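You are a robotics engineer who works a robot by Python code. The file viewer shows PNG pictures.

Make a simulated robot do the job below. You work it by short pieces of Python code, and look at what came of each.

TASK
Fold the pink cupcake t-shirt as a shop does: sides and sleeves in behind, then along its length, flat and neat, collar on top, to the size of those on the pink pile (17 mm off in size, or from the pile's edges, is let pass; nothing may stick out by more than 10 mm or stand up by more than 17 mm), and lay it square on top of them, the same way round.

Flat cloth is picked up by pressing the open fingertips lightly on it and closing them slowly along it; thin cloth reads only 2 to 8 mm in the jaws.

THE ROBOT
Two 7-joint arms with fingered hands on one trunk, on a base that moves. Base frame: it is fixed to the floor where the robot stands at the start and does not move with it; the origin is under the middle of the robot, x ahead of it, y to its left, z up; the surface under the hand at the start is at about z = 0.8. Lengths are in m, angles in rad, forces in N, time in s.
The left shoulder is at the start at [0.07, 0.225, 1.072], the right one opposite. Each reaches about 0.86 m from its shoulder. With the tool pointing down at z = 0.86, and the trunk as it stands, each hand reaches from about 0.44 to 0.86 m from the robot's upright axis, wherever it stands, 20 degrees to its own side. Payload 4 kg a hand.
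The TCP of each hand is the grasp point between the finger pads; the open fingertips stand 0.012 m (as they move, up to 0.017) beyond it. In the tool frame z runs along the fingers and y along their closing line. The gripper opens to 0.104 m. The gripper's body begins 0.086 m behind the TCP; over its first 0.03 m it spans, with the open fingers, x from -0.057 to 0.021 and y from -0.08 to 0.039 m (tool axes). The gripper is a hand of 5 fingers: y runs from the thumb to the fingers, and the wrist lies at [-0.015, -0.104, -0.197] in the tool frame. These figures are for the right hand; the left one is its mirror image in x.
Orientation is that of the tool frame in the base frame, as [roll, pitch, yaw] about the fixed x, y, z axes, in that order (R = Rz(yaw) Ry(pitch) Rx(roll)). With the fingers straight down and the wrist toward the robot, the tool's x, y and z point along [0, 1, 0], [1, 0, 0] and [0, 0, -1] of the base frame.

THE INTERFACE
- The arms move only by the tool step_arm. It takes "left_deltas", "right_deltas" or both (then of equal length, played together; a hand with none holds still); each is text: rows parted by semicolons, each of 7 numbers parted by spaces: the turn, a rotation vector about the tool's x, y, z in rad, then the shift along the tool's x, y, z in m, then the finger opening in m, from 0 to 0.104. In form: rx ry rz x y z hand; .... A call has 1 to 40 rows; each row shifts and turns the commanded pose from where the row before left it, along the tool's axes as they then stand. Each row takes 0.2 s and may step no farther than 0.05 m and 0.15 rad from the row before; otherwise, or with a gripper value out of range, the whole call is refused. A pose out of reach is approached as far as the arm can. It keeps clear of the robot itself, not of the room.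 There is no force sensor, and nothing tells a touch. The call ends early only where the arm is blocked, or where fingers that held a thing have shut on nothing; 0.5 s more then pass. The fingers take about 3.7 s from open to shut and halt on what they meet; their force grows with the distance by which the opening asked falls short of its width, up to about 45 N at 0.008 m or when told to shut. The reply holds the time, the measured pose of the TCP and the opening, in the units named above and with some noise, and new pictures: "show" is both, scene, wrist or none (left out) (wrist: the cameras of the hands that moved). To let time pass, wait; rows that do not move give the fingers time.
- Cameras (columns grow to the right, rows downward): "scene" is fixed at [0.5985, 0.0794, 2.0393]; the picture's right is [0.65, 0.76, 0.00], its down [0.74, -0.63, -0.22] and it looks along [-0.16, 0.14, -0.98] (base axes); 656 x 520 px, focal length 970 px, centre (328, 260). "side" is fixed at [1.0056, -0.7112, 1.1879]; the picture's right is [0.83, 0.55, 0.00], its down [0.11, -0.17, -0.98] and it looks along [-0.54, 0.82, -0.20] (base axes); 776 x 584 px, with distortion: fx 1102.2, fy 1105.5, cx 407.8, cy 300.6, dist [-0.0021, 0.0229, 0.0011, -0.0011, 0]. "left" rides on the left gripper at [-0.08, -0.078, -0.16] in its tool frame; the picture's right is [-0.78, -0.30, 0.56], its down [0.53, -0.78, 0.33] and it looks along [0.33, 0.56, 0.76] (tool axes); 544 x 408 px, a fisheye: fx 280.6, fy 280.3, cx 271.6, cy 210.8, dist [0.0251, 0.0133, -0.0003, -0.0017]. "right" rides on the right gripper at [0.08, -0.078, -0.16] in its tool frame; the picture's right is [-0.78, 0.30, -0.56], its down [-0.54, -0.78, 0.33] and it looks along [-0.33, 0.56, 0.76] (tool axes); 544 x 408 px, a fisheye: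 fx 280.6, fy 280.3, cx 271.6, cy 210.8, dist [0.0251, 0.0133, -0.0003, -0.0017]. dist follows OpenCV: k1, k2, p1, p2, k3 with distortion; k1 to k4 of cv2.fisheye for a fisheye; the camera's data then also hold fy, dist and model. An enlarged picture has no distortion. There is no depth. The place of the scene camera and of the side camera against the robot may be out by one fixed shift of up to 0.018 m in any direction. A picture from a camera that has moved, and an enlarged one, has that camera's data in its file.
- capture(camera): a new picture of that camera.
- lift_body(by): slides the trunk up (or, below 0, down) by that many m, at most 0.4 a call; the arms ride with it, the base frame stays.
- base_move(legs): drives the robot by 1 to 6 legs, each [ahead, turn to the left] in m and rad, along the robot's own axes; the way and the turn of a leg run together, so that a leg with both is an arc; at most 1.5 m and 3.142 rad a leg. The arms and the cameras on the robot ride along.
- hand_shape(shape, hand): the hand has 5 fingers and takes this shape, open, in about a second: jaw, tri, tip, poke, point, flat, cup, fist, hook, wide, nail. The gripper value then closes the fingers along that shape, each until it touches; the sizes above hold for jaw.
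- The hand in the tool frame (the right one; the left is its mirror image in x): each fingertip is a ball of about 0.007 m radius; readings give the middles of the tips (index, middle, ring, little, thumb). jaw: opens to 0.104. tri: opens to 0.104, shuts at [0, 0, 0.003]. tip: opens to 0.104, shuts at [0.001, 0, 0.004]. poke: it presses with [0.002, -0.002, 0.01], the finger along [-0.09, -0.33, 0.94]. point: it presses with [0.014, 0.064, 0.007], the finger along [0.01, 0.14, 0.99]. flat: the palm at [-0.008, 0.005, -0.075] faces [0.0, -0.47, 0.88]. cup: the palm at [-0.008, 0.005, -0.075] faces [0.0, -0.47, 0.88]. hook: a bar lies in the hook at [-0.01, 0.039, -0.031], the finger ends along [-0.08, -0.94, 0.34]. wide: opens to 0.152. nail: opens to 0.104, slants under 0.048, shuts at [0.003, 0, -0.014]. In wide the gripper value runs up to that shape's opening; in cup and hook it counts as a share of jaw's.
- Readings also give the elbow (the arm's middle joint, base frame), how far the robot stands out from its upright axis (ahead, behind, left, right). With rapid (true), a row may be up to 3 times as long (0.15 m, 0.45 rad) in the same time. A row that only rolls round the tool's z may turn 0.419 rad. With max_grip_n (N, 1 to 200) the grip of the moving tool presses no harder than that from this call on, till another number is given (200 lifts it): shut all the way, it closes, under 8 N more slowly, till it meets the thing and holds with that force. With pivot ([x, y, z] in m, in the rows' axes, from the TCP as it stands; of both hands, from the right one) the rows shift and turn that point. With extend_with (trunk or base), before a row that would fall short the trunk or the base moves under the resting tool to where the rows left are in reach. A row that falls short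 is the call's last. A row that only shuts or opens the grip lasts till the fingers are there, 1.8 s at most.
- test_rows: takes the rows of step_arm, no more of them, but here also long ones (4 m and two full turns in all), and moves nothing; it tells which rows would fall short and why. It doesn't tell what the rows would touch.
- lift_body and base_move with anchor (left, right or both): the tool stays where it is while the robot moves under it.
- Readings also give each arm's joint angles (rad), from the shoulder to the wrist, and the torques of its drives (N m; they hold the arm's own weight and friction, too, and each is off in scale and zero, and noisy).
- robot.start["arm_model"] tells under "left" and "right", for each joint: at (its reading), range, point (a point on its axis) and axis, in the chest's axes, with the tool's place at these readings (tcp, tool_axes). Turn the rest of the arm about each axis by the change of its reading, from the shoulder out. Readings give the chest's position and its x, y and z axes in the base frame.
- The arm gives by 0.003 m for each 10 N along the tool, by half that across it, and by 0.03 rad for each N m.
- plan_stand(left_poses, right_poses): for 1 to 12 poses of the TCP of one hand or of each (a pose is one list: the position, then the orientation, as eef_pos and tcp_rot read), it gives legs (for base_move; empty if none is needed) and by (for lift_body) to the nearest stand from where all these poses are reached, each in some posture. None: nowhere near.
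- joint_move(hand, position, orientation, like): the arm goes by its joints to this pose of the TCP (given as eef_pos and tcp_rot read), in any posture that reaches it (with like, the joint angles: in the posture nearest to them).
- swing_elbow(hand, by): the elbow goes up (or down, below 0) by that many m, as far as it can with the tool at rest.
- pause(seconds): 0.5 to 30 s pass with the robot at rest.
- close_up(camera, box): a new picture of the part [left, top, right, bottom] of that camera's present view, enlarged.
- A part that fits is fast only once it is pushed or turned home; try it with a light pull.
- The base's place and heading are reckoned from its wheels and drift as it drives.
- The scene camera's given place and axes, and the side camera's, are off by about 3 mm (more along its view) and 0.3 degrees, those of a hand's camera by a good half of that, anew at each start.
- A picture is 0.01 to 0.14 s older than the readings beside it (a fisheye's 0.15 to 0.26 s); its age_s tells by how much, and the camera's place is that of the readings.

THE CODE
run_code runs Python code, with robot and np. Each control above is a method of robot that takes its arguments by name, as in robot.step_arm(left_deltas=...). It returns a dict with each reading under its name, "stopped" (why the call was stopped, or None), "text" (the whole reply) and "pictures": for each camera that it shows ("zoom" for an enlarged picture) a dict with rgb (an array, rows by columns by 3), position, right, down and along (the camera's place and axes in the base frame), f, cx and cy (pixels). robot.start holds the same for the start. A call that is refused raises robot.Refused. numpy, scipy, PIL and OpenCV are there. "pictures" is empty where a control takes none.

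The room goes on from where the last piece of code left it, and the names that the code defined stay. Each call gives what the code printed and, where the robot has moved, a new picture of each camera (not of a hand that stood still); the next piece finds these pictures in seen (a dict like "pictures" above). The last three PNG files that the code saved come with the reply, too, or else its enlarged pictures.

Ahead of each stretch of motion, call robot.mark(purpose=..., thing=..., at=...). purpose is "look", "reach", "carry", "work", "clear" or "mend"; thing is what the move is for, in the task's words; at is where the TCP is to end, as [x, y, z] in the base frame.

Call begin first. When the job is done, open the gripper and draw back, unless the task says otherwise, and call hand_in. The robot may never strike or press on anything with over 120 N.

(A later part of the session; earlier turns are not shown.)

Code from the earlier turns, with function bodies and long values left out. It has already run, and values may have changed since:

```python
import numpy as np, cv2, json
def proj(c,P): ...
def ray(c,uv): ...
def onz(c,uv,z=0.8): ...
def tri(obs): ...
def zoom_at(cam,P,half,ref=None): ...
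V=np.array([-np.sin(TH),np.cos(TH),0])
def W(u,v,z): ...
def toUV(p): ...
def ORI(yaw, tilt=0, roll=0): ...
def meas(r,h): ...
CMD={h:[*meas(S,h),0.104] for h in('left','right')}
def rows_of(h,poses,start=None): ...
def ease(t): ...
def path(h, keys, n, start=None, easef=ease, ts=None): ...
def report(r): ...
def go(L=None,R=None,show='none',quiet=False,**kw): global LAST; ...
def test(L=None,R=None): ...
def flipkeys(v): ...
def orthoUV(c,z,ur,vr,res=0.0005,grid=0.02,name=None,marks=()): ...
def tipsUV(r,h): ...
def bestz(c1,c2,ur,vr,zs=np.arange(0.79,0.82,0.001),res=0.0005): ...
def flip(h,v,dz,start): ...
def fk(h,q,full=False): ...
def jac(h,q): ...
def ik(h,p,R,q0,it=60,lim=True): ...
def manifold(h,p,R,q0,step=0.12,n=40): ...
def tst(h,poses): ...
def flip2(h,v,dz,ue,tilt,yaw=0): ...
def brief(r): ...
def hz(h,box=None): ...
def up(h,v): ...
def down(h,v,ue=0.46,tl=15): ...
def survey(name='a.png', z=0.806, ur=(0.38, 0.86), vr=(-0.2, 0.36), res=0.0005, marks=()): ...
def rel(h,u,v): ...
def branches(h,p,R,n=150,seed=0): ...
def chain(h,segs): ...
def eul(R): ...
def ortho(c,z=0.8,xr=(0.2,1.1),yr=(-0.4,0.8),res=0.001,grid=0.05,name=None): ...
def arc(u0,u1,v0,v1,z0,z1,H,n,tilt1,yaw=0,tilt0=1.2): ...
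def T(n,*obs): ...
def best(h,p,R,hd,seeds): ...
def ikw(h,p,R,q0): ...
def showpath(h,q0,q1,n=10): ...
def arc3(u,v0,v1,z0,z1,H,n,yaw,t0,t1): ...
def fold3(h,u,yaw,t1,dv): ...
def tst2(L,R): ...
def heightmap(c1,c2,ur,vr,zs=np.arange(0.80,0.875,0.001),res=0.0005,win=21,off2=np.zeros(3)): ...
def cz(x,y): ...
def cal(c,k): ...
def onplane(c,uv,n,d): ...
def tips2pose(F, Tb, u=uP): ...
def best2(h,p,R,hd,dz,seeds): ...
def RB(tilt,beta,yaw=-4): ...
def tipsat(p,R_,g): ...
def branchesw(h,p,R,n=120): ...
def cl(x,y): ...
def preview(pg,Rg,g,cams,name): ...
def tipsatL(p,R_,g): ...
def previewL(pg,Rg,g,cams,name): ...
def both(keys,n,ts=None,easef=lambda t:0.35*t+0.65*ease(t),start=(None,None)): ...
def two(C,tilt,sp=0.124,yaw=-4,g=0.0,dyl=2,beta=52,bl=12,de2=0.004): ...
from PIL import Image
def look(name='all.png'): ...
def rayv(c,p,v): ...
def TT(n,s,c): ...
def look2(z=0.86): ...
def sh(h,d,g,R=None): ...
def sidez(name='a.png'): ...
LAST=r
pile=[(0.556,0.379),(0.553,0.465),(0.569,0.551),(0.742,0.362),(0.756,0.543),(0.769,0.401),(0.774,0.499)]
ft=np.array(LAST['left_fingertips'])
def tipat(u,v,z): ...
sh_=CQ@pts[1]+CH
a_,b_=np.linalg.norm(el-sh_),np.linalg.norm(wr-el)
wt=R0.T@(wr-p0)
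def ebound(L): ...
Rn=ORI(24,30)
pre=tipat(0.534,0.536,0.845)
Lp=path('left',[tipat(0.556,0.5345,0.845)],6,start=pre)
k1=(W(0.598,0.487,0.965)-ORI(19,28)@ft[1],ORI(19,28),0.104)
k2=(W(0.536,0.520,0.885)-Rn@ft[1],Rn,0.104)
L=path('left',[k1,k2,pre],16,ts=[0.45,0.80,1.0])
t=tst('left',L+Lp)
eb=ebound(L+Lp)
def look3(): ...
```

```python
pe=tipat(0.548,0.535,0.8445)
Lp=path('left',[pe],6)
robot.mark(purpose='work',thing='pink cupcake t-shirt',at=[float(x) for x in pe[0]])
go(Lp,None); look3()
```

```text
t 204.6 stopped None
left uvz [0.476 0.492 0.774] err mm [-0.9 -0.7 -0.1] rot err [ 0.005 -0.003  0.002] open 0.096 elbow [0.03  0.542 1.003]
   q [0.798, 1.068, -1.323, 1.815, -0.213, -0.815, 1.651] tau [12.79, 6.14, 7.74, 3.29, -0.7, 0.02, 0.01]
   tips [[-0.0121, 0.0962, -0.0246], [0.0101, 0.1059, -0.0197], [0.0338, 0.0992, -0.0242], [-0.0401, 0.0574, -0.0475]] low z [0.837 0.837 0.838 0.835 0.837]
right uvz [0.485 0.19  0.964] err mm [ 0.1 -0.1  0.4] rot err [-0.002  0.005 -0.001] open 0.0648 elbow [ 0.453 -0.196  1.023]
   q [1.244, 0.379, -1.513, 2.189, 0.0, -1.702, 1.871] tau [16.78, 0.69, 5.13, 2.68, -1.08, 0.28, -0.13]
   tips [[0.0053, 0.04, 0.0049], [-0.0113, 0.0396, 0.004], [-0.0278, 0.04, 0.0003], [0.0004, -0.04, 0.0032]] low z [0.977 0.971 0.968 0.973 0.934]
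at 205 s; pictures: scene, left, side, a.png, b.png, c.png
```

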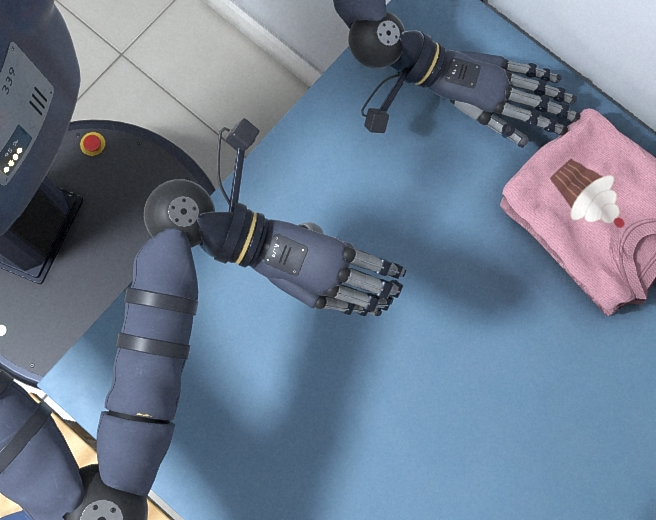

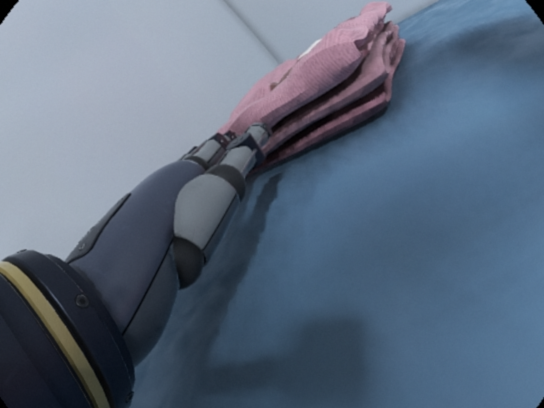

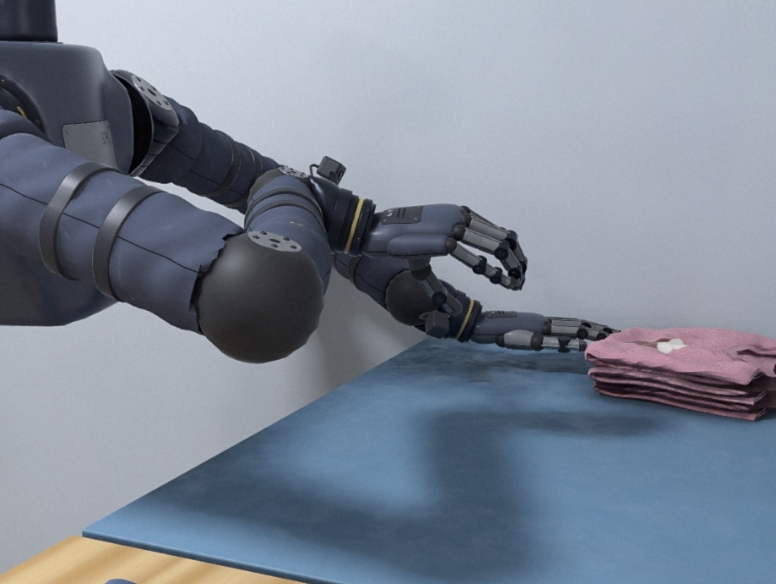

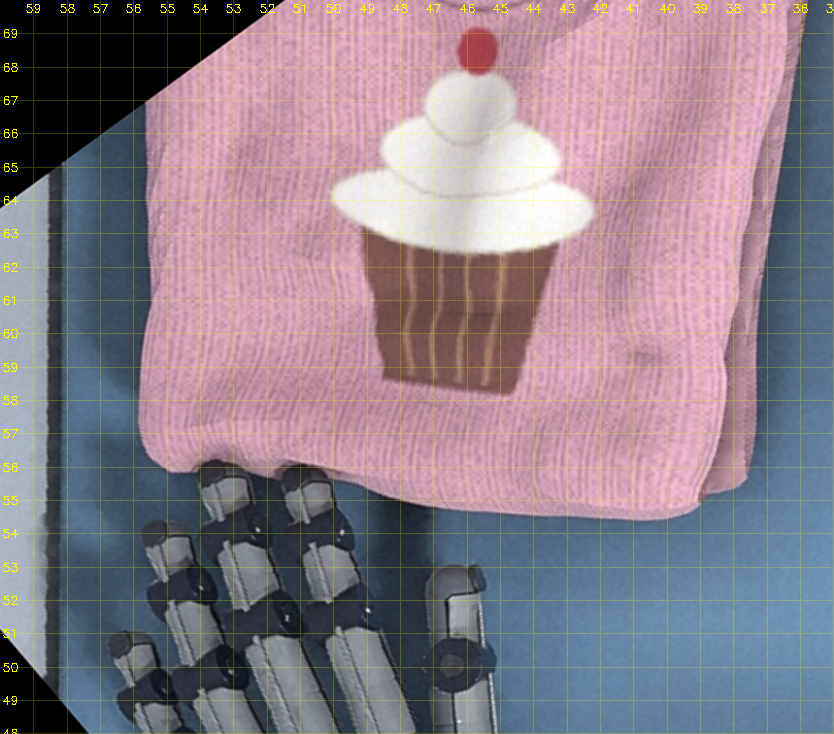

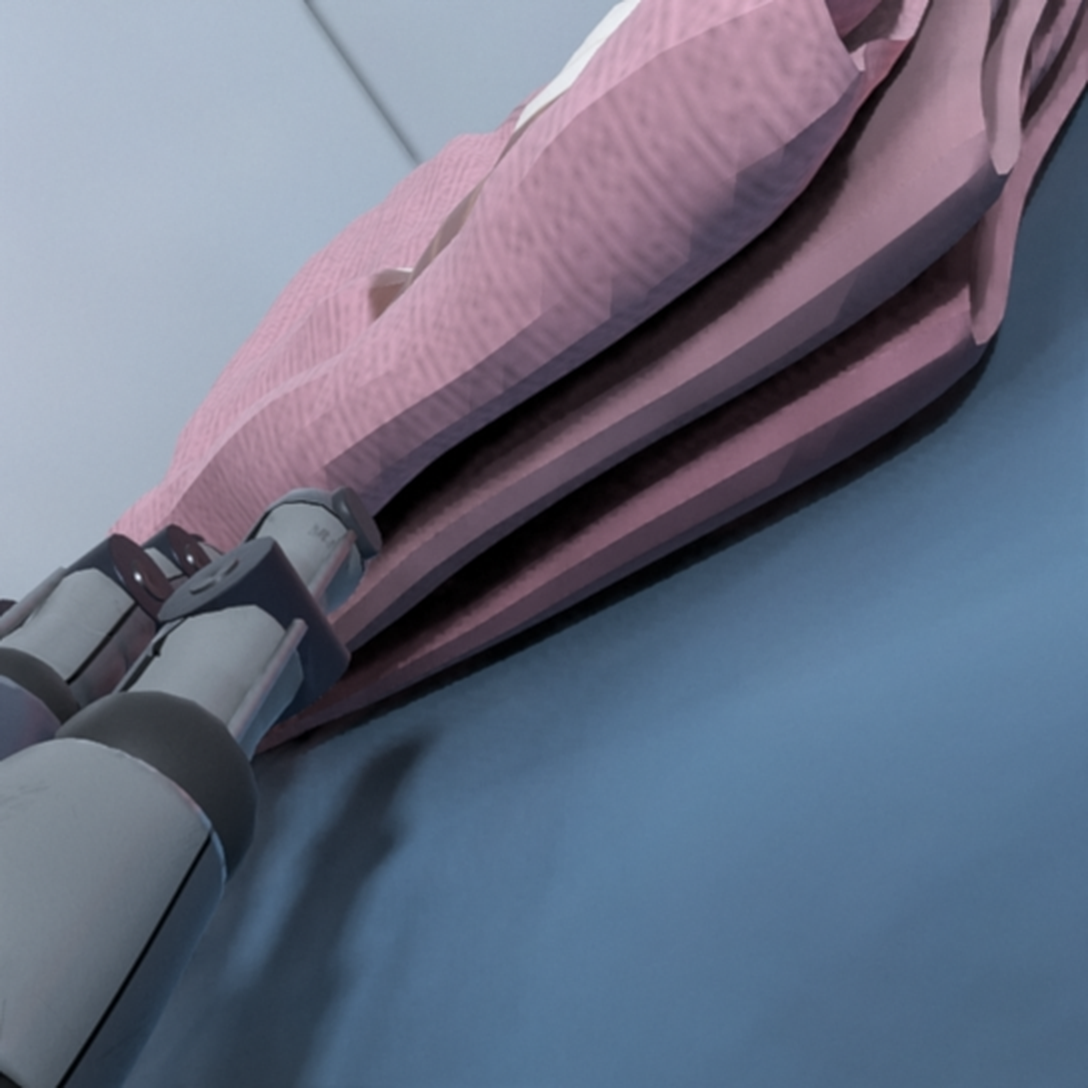

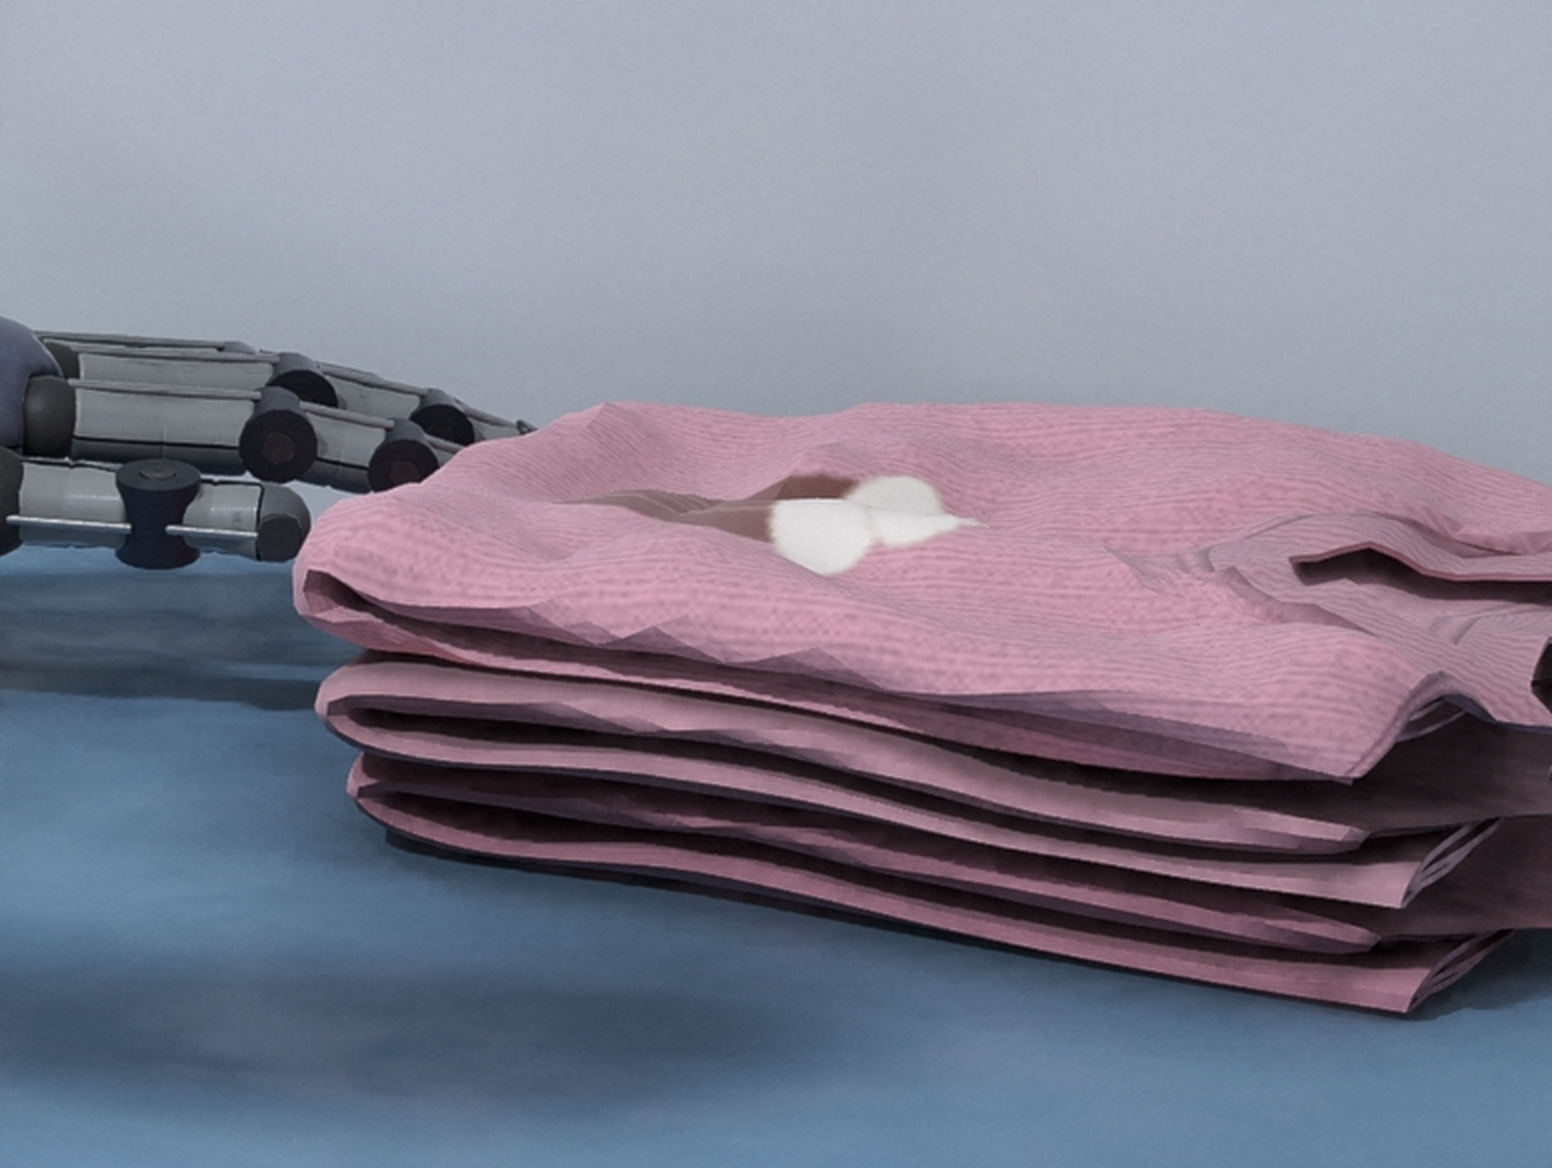

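```python
pe=tipat(0.554,0.5346,0.8445)
Lp=path('left',[pe],4)+[pe]
go(Lp,None,quiet=True); look3()
```

```text
at 206 s; pictures: scene, left, side, a.png, b.png, c.png
```

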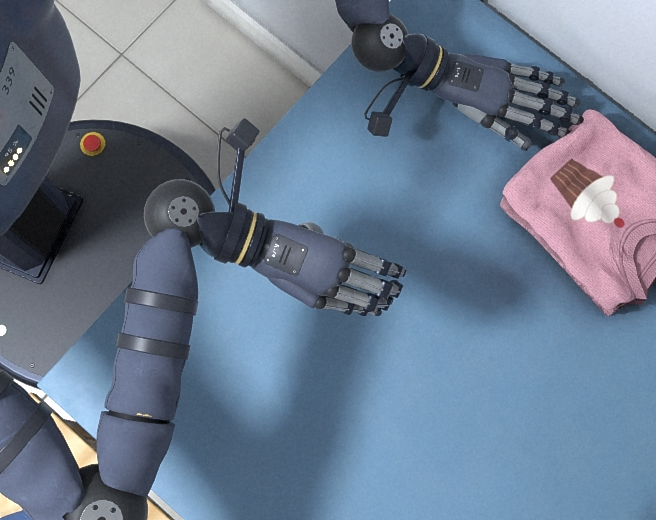

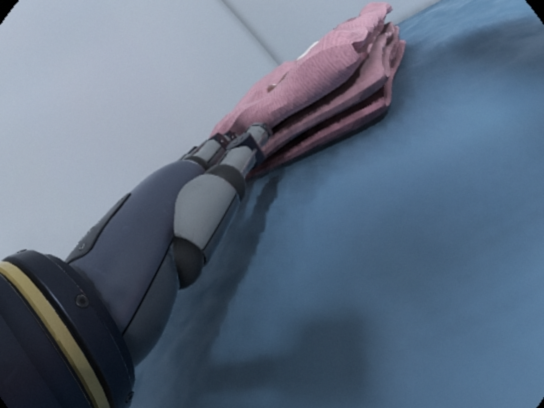

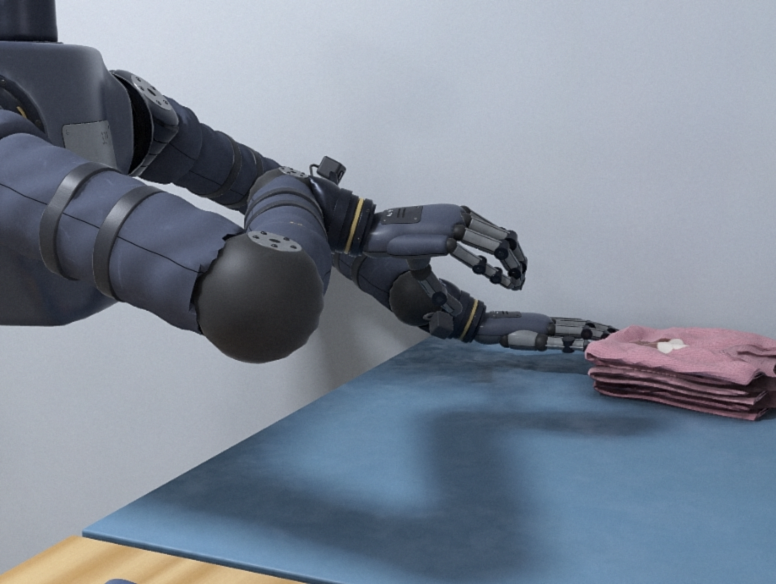

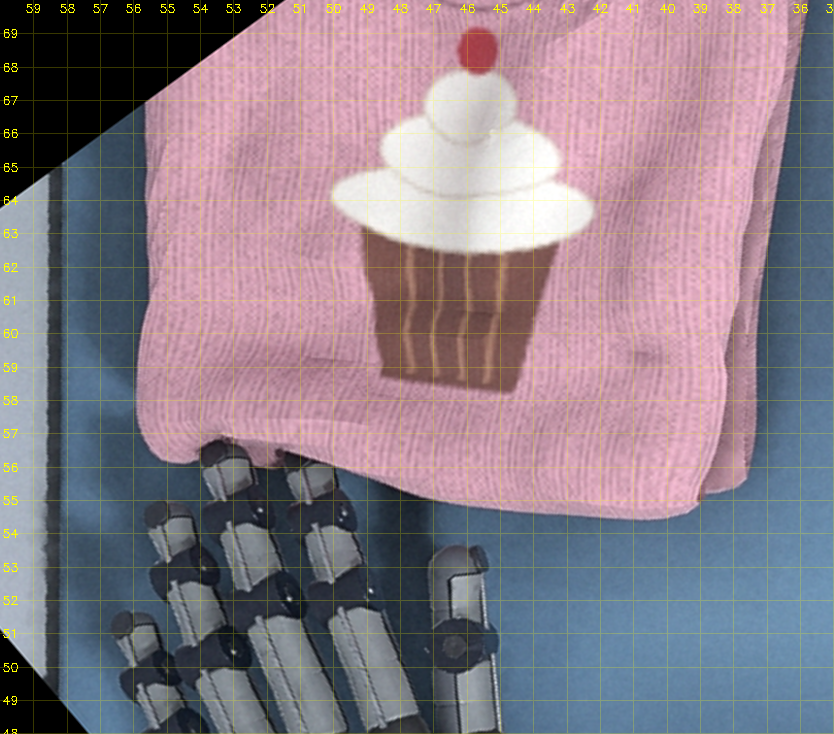

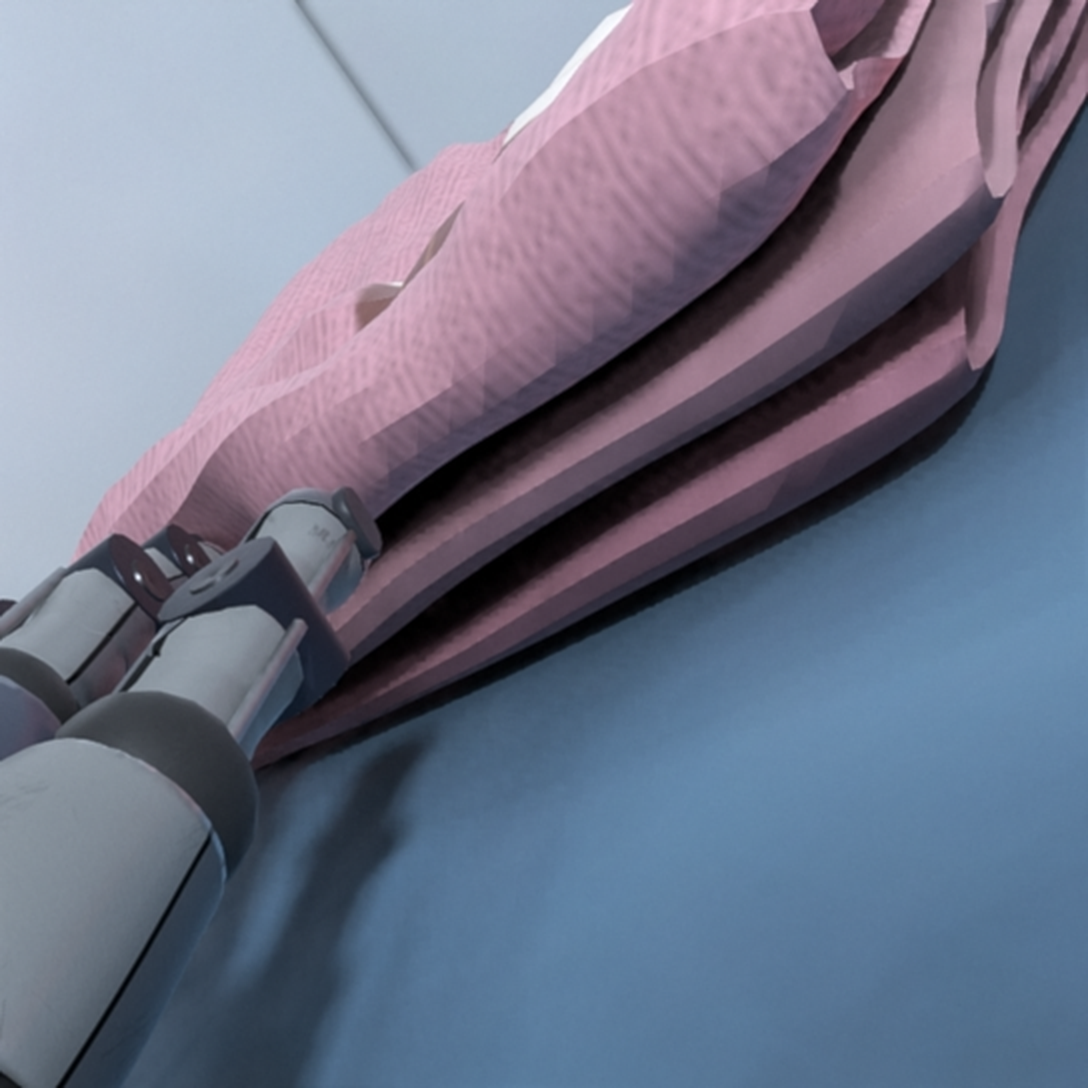

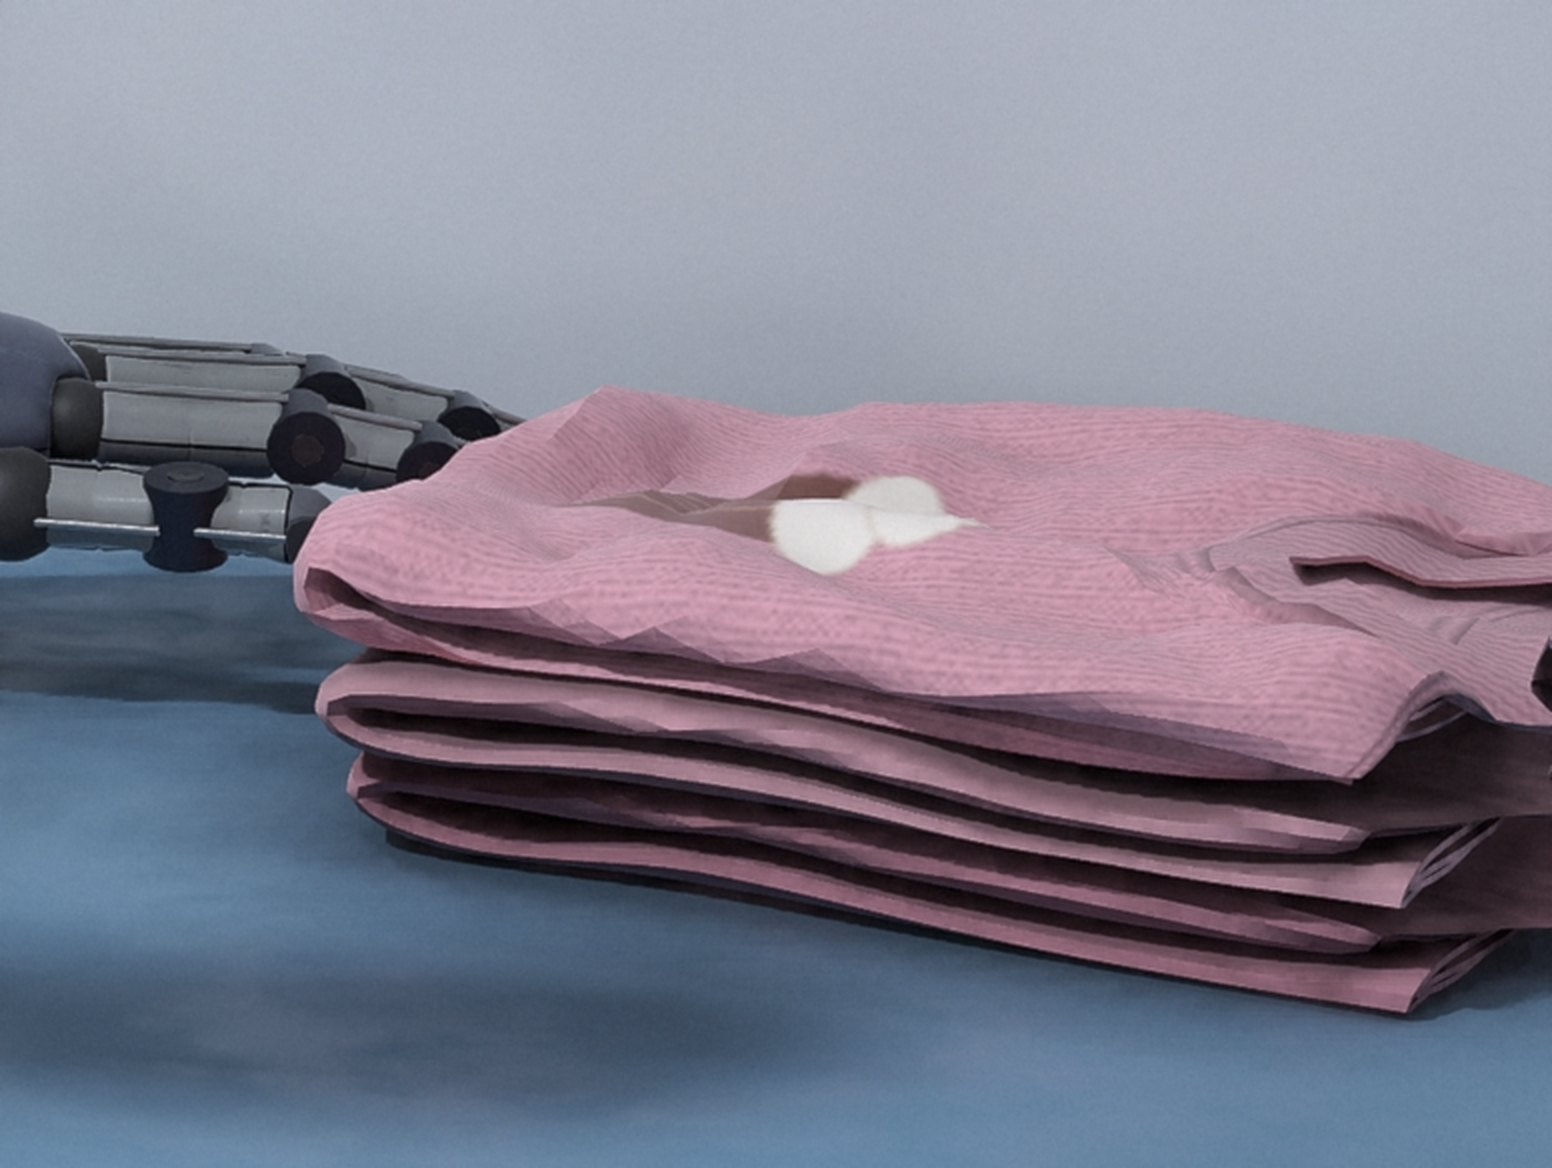

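```python
Rf=ORI(22,26)
best=None
for fin in [(0.56,0.47,1.05),(0.57,0.46,1.05),(0.58,0.45,1.05)]:
    L=path('left',[tipat(0.534,0.533,0.849),(W(0.532,0.508,0.90)-ORI(25,30)@ft[1],ORI(25,30),0.104),(W(*fin)-Rf@ft[1],Rf,0.104)],16,ts=[0.14,0.42,1.0])
    eb=ebound(L); t=tst('left',L)
    cam=[np.linalg.norm(p[0]+p[1]@np.array([-0.08,-0.078,-0.16])-(CMD['right'][0]+CMD['right'][1]@np.array([0.08,-0.078,-0.16]))) for p in L]
    print(fin,t[:100],max(eb),eb[-1],round(min(cam),3),toUV(L[-1][0]))
    if t=='OK' and max(eb)<=0.5595 and min(cam)>0.12: best=L; break
if best:
    L=best
    robot.mark(purpose='clear',thing='pink cupcake t-shirt',at=[float(x) for x in L[-1][0]])
    go(L,None)
    zc=robot.close_up(camera='scene',box=[486,90,656,330])['pictures']['zoom']; C=cal(zc,'scene')
    orthoUV(C,0.848,(0.52,0.82),(0.30,0.60),0.0004,name='b.png',marks=[(0.556,0.380),(0.551,0.40),(0.552,0.43),(0.555,0.46),(0.559,0.50),(0.562,0.52),(0.566,0.54),(0.571,0.551),(0.742,0.362),(0.769,0.401)])
    S=sidez()
    zr=robot.close_up(camera='right',box=[20,140,200,280])['pictures']['zoom']; Image.fromarray(zr['rgb']).resize((1088,1088),Image.LANCZOS).save('c.png')
```

```text
(0.56, 0.47, 1.05) OK 0.561 0.559 0.132 [0.484 0.428 0.986]
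(0.57, 0.46, 1.05) OK 0.56 0.556 0.128 [0.494 0.418 0.986]
(0.58, 0.45, 1.05) OK 0.56 0.552 0.126 [0.504 0.408 0.986]
at 206 s; pictures: scene, side
```

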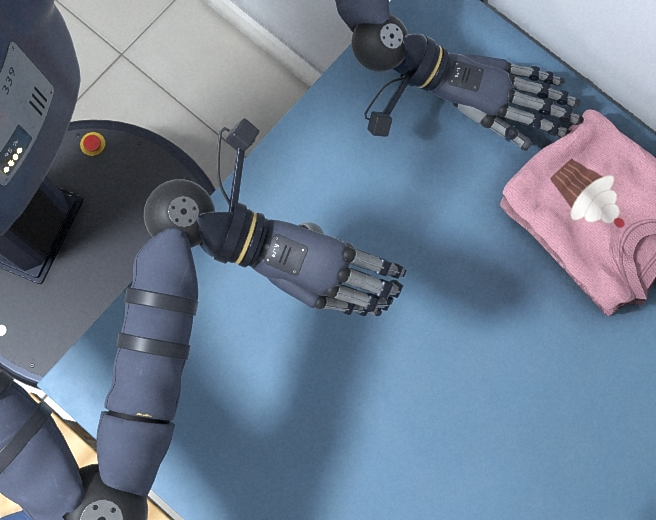

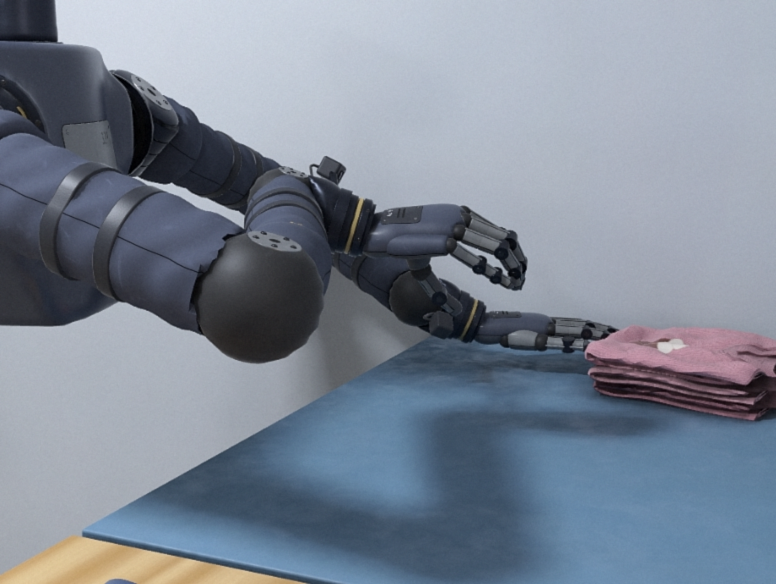

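```python
L=path('left',[tipat(0.536,0.532,0.849),(W(0.538,0.505,0.90)-ORI(25,30)@ft[1],ORI(25,30),0.104),(W(0.58,0.455,1.06)-Rf@ft[1],Rf,0.104)],16,ts=[0.14,0.42,1.0])
t=tst('left',L); print(t[:100],max(ebound(L)))
if t=='OK':
    robot.mark(purpose='clear',thing='pink cupcake t-shirt',at=[float(x) for x in L[-1][0]])
    go(L,None)
    zc=robot.close_up(camera='scene',box=[486,90,656,330])['pictures']['zoom']; C=cal(zc,'scene')
    orthoUV(C,0.848,(0.52,0.82),(0.30,0.60),0.0004,name='b.png',marks=[(0.556,0.380),(0.551,0.40),(0.552,0.43),(0.555,0.46),(0.559,0.50),(0.562,0.52),(0.566,0.54),(0.571,0.551),(0.742,0.362),(0.769,0.401)])
    S=sidez()
    zr=robot.close_up(camera='right',box=[20,140,200,280])['pictures']['zoom']; Image.fromarray(zr['rgb']).resize((1088,1088),Image.LANCZOS).save('c.png')
```

```text
OK 0.558
t 209.4 stopped None
left uvz [0.503 0.413 0.996] err mm [-0.3 -0.3  0. ] rot err [ 0.003 -0.005 -0.004] open 0.096 elbow [0.091 0.548 1.069]
   q [1.262, 0.991, -1.176, 2.086, 0.499, -1.271, 1.178] tau [14.46, 2.0, 8.0, 1.37, -0.92, 0.47, 0.01]
   tips [[-0.0121, 0.0962, -0.0246], [0.0101, 0.1059, -0.0197], [0.0338, 0.0992, -0.0242], [-0.0401, 0.0574, -0.0475]] low z [1.053 1.053 1.054 1.053 1.057]
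right uvz [0.485 0.19  0.964] err mm [ 0.2 -0.1  0.4] rot err [-0.002  0.005 -0.001] open 0.0648 elbow [ 0.453 -0.196  1.023]
   q [1.246, 0.379, -1.511, 2.19, 0.002, -1.703, 1.871] tau [16.09, 1.01, 5.47, 2.64, -1.11, 0.32, -0.11]
   tips [[0.0053, 0.04, 0.0049], [-0.0113, 0.0396, 0.004], [-0.0278, 0.04, 0.0003], [0.0004, -0.04, 0.0032]] low z [0.977 0.971 0.968 0.973 0.934]
at 209 s; pictures: scene, left, side, b.png, a.png, c.png
```

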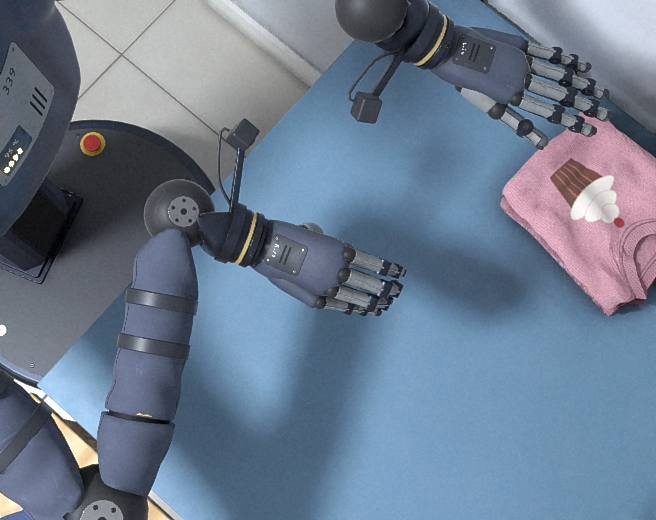

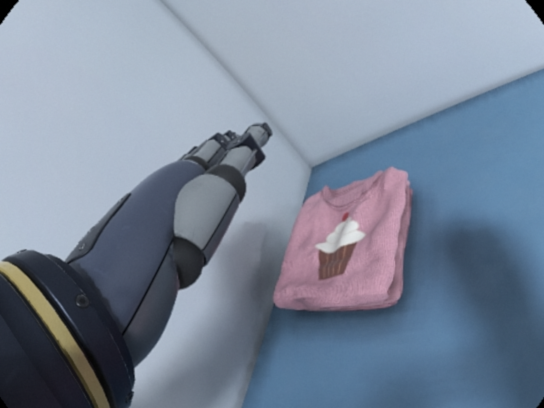

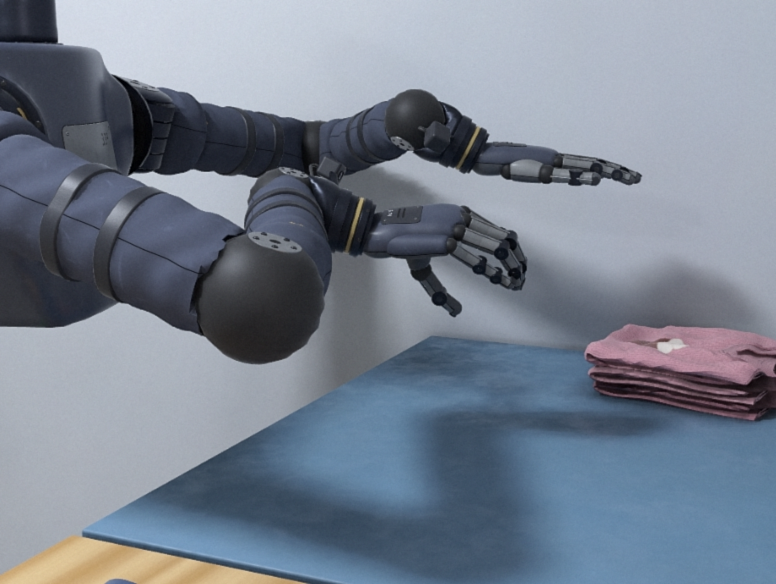

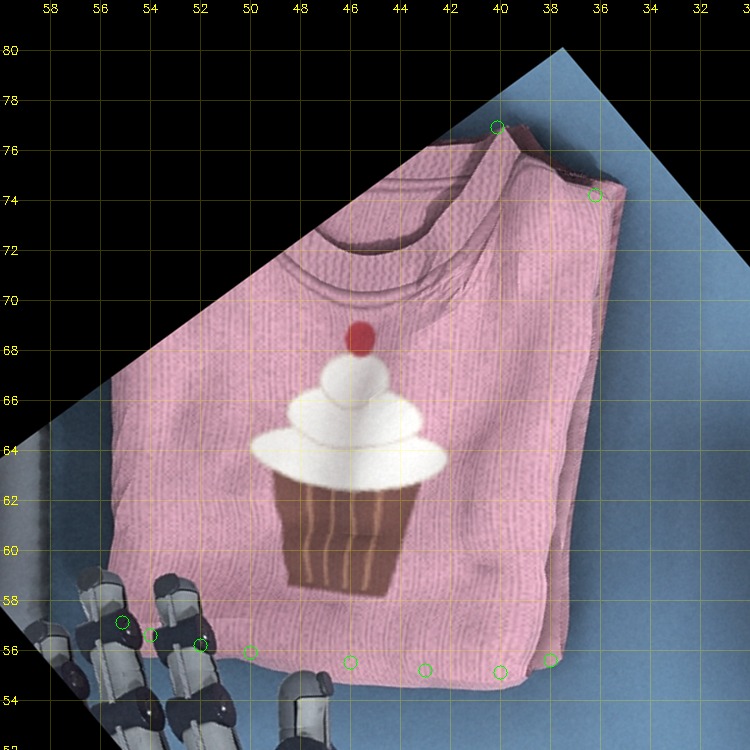

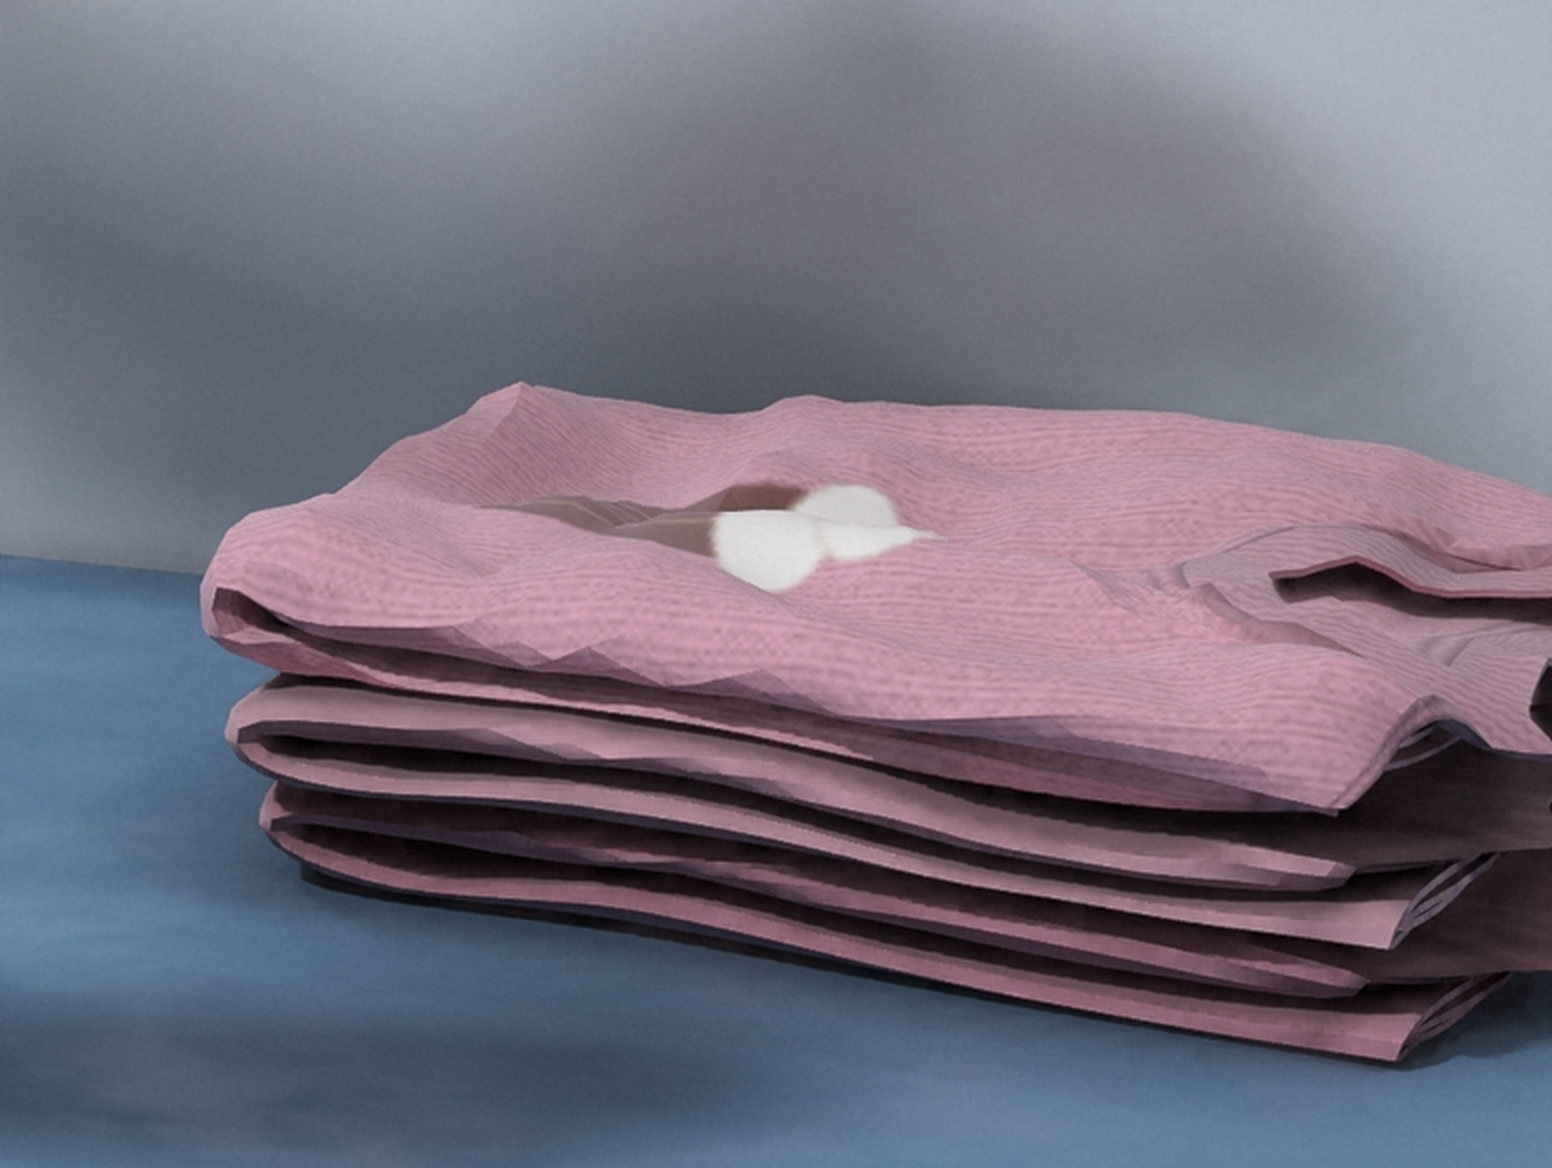

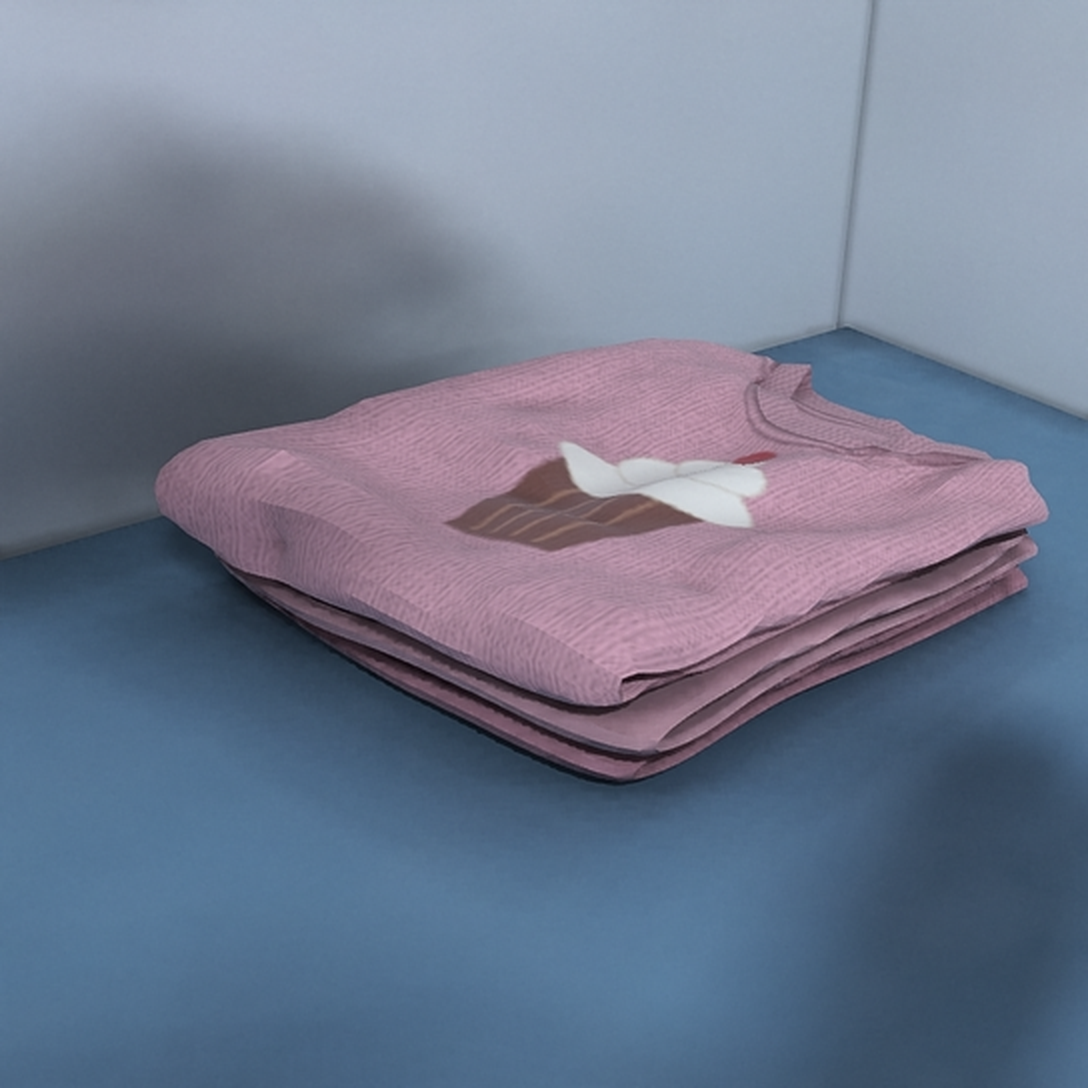

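```python
zl2=robot.close_up(camera='left',box=[260,155,425,325])['pictures']['zoom']
orthoUV(zl2,0.848,(0.52,0.82),(0.30,0.60),0.0003,name='a.png',marks=pile)
for n,p,v in [('near-left ridge',(520,382),0.53),('R corner top',(270,510),0.395),('L 0.62',(810,395),0.535),('L mid',(1180,414),0.535),('R far',(1340,655),0.385)]:
    print(n,rayv(S,(p[0]/2,p[1]/2),v))
print(LAST['left_opening'],LAST['right_opening'],tipsUV(LAST,'left').round(3).tolist(),tipsUV(LAST,'right').round(3).tolist())
```

```text
near-left ridge [0.567 0.53  0.861]
R corner top [0.555 0.395 0.866]
L 0.62 [0.619 0.535 0.862]
L mid [0.685 0.535 0.865]
R far [0.732 0.385 0.862]
0.096 0.0648 [[0.578, 0.431, 1.06], [0.58, 0.455, 1.06], [0.563, 0.474, 1.061], [0.53, 0.483, 1.06], [0.547, 0.388, 1.064]] [[0.52, 0.199, 0.984], [0.524, 0.184, 0.978], [0.527, 0.168, 0.975], [0.526, 0.149, 0.98], [0.453, 0.189, 0.941]]
at 209 s; pictures: a.png
```

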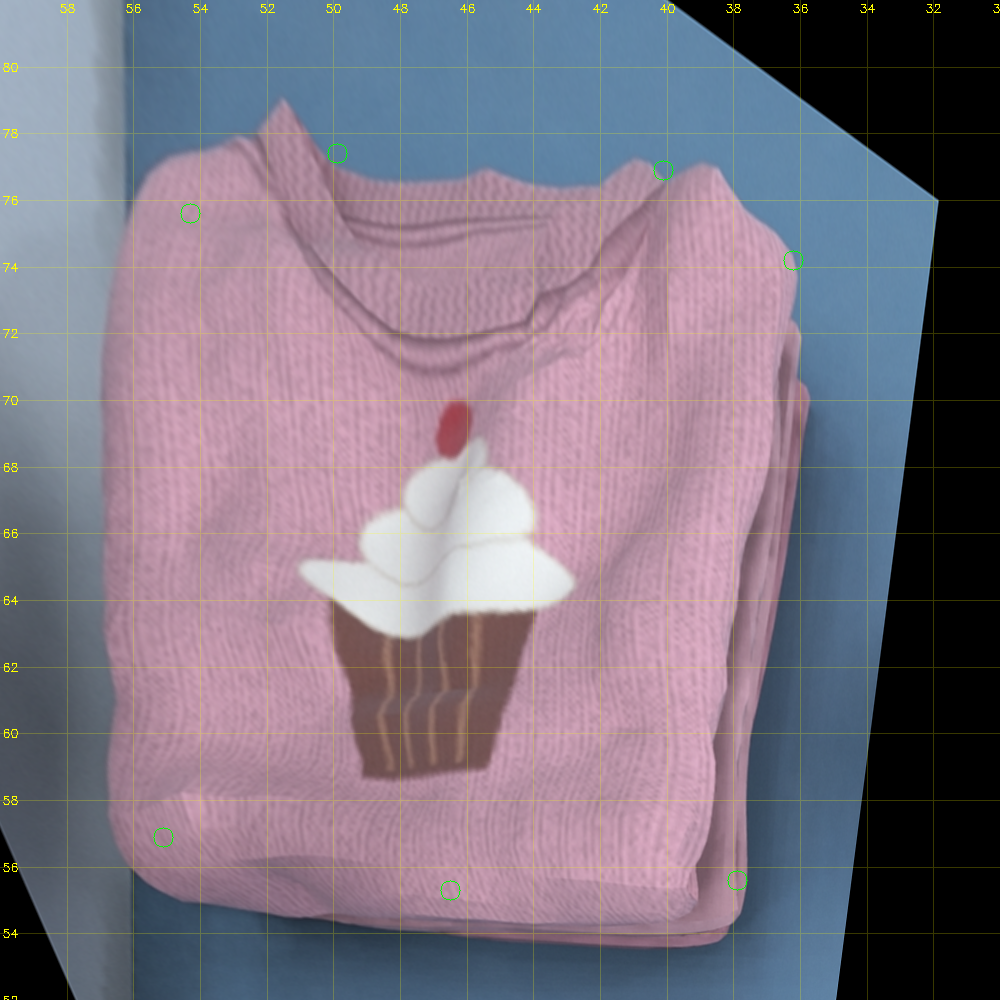

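Request:
hand_in()

```text
Handed in.
```

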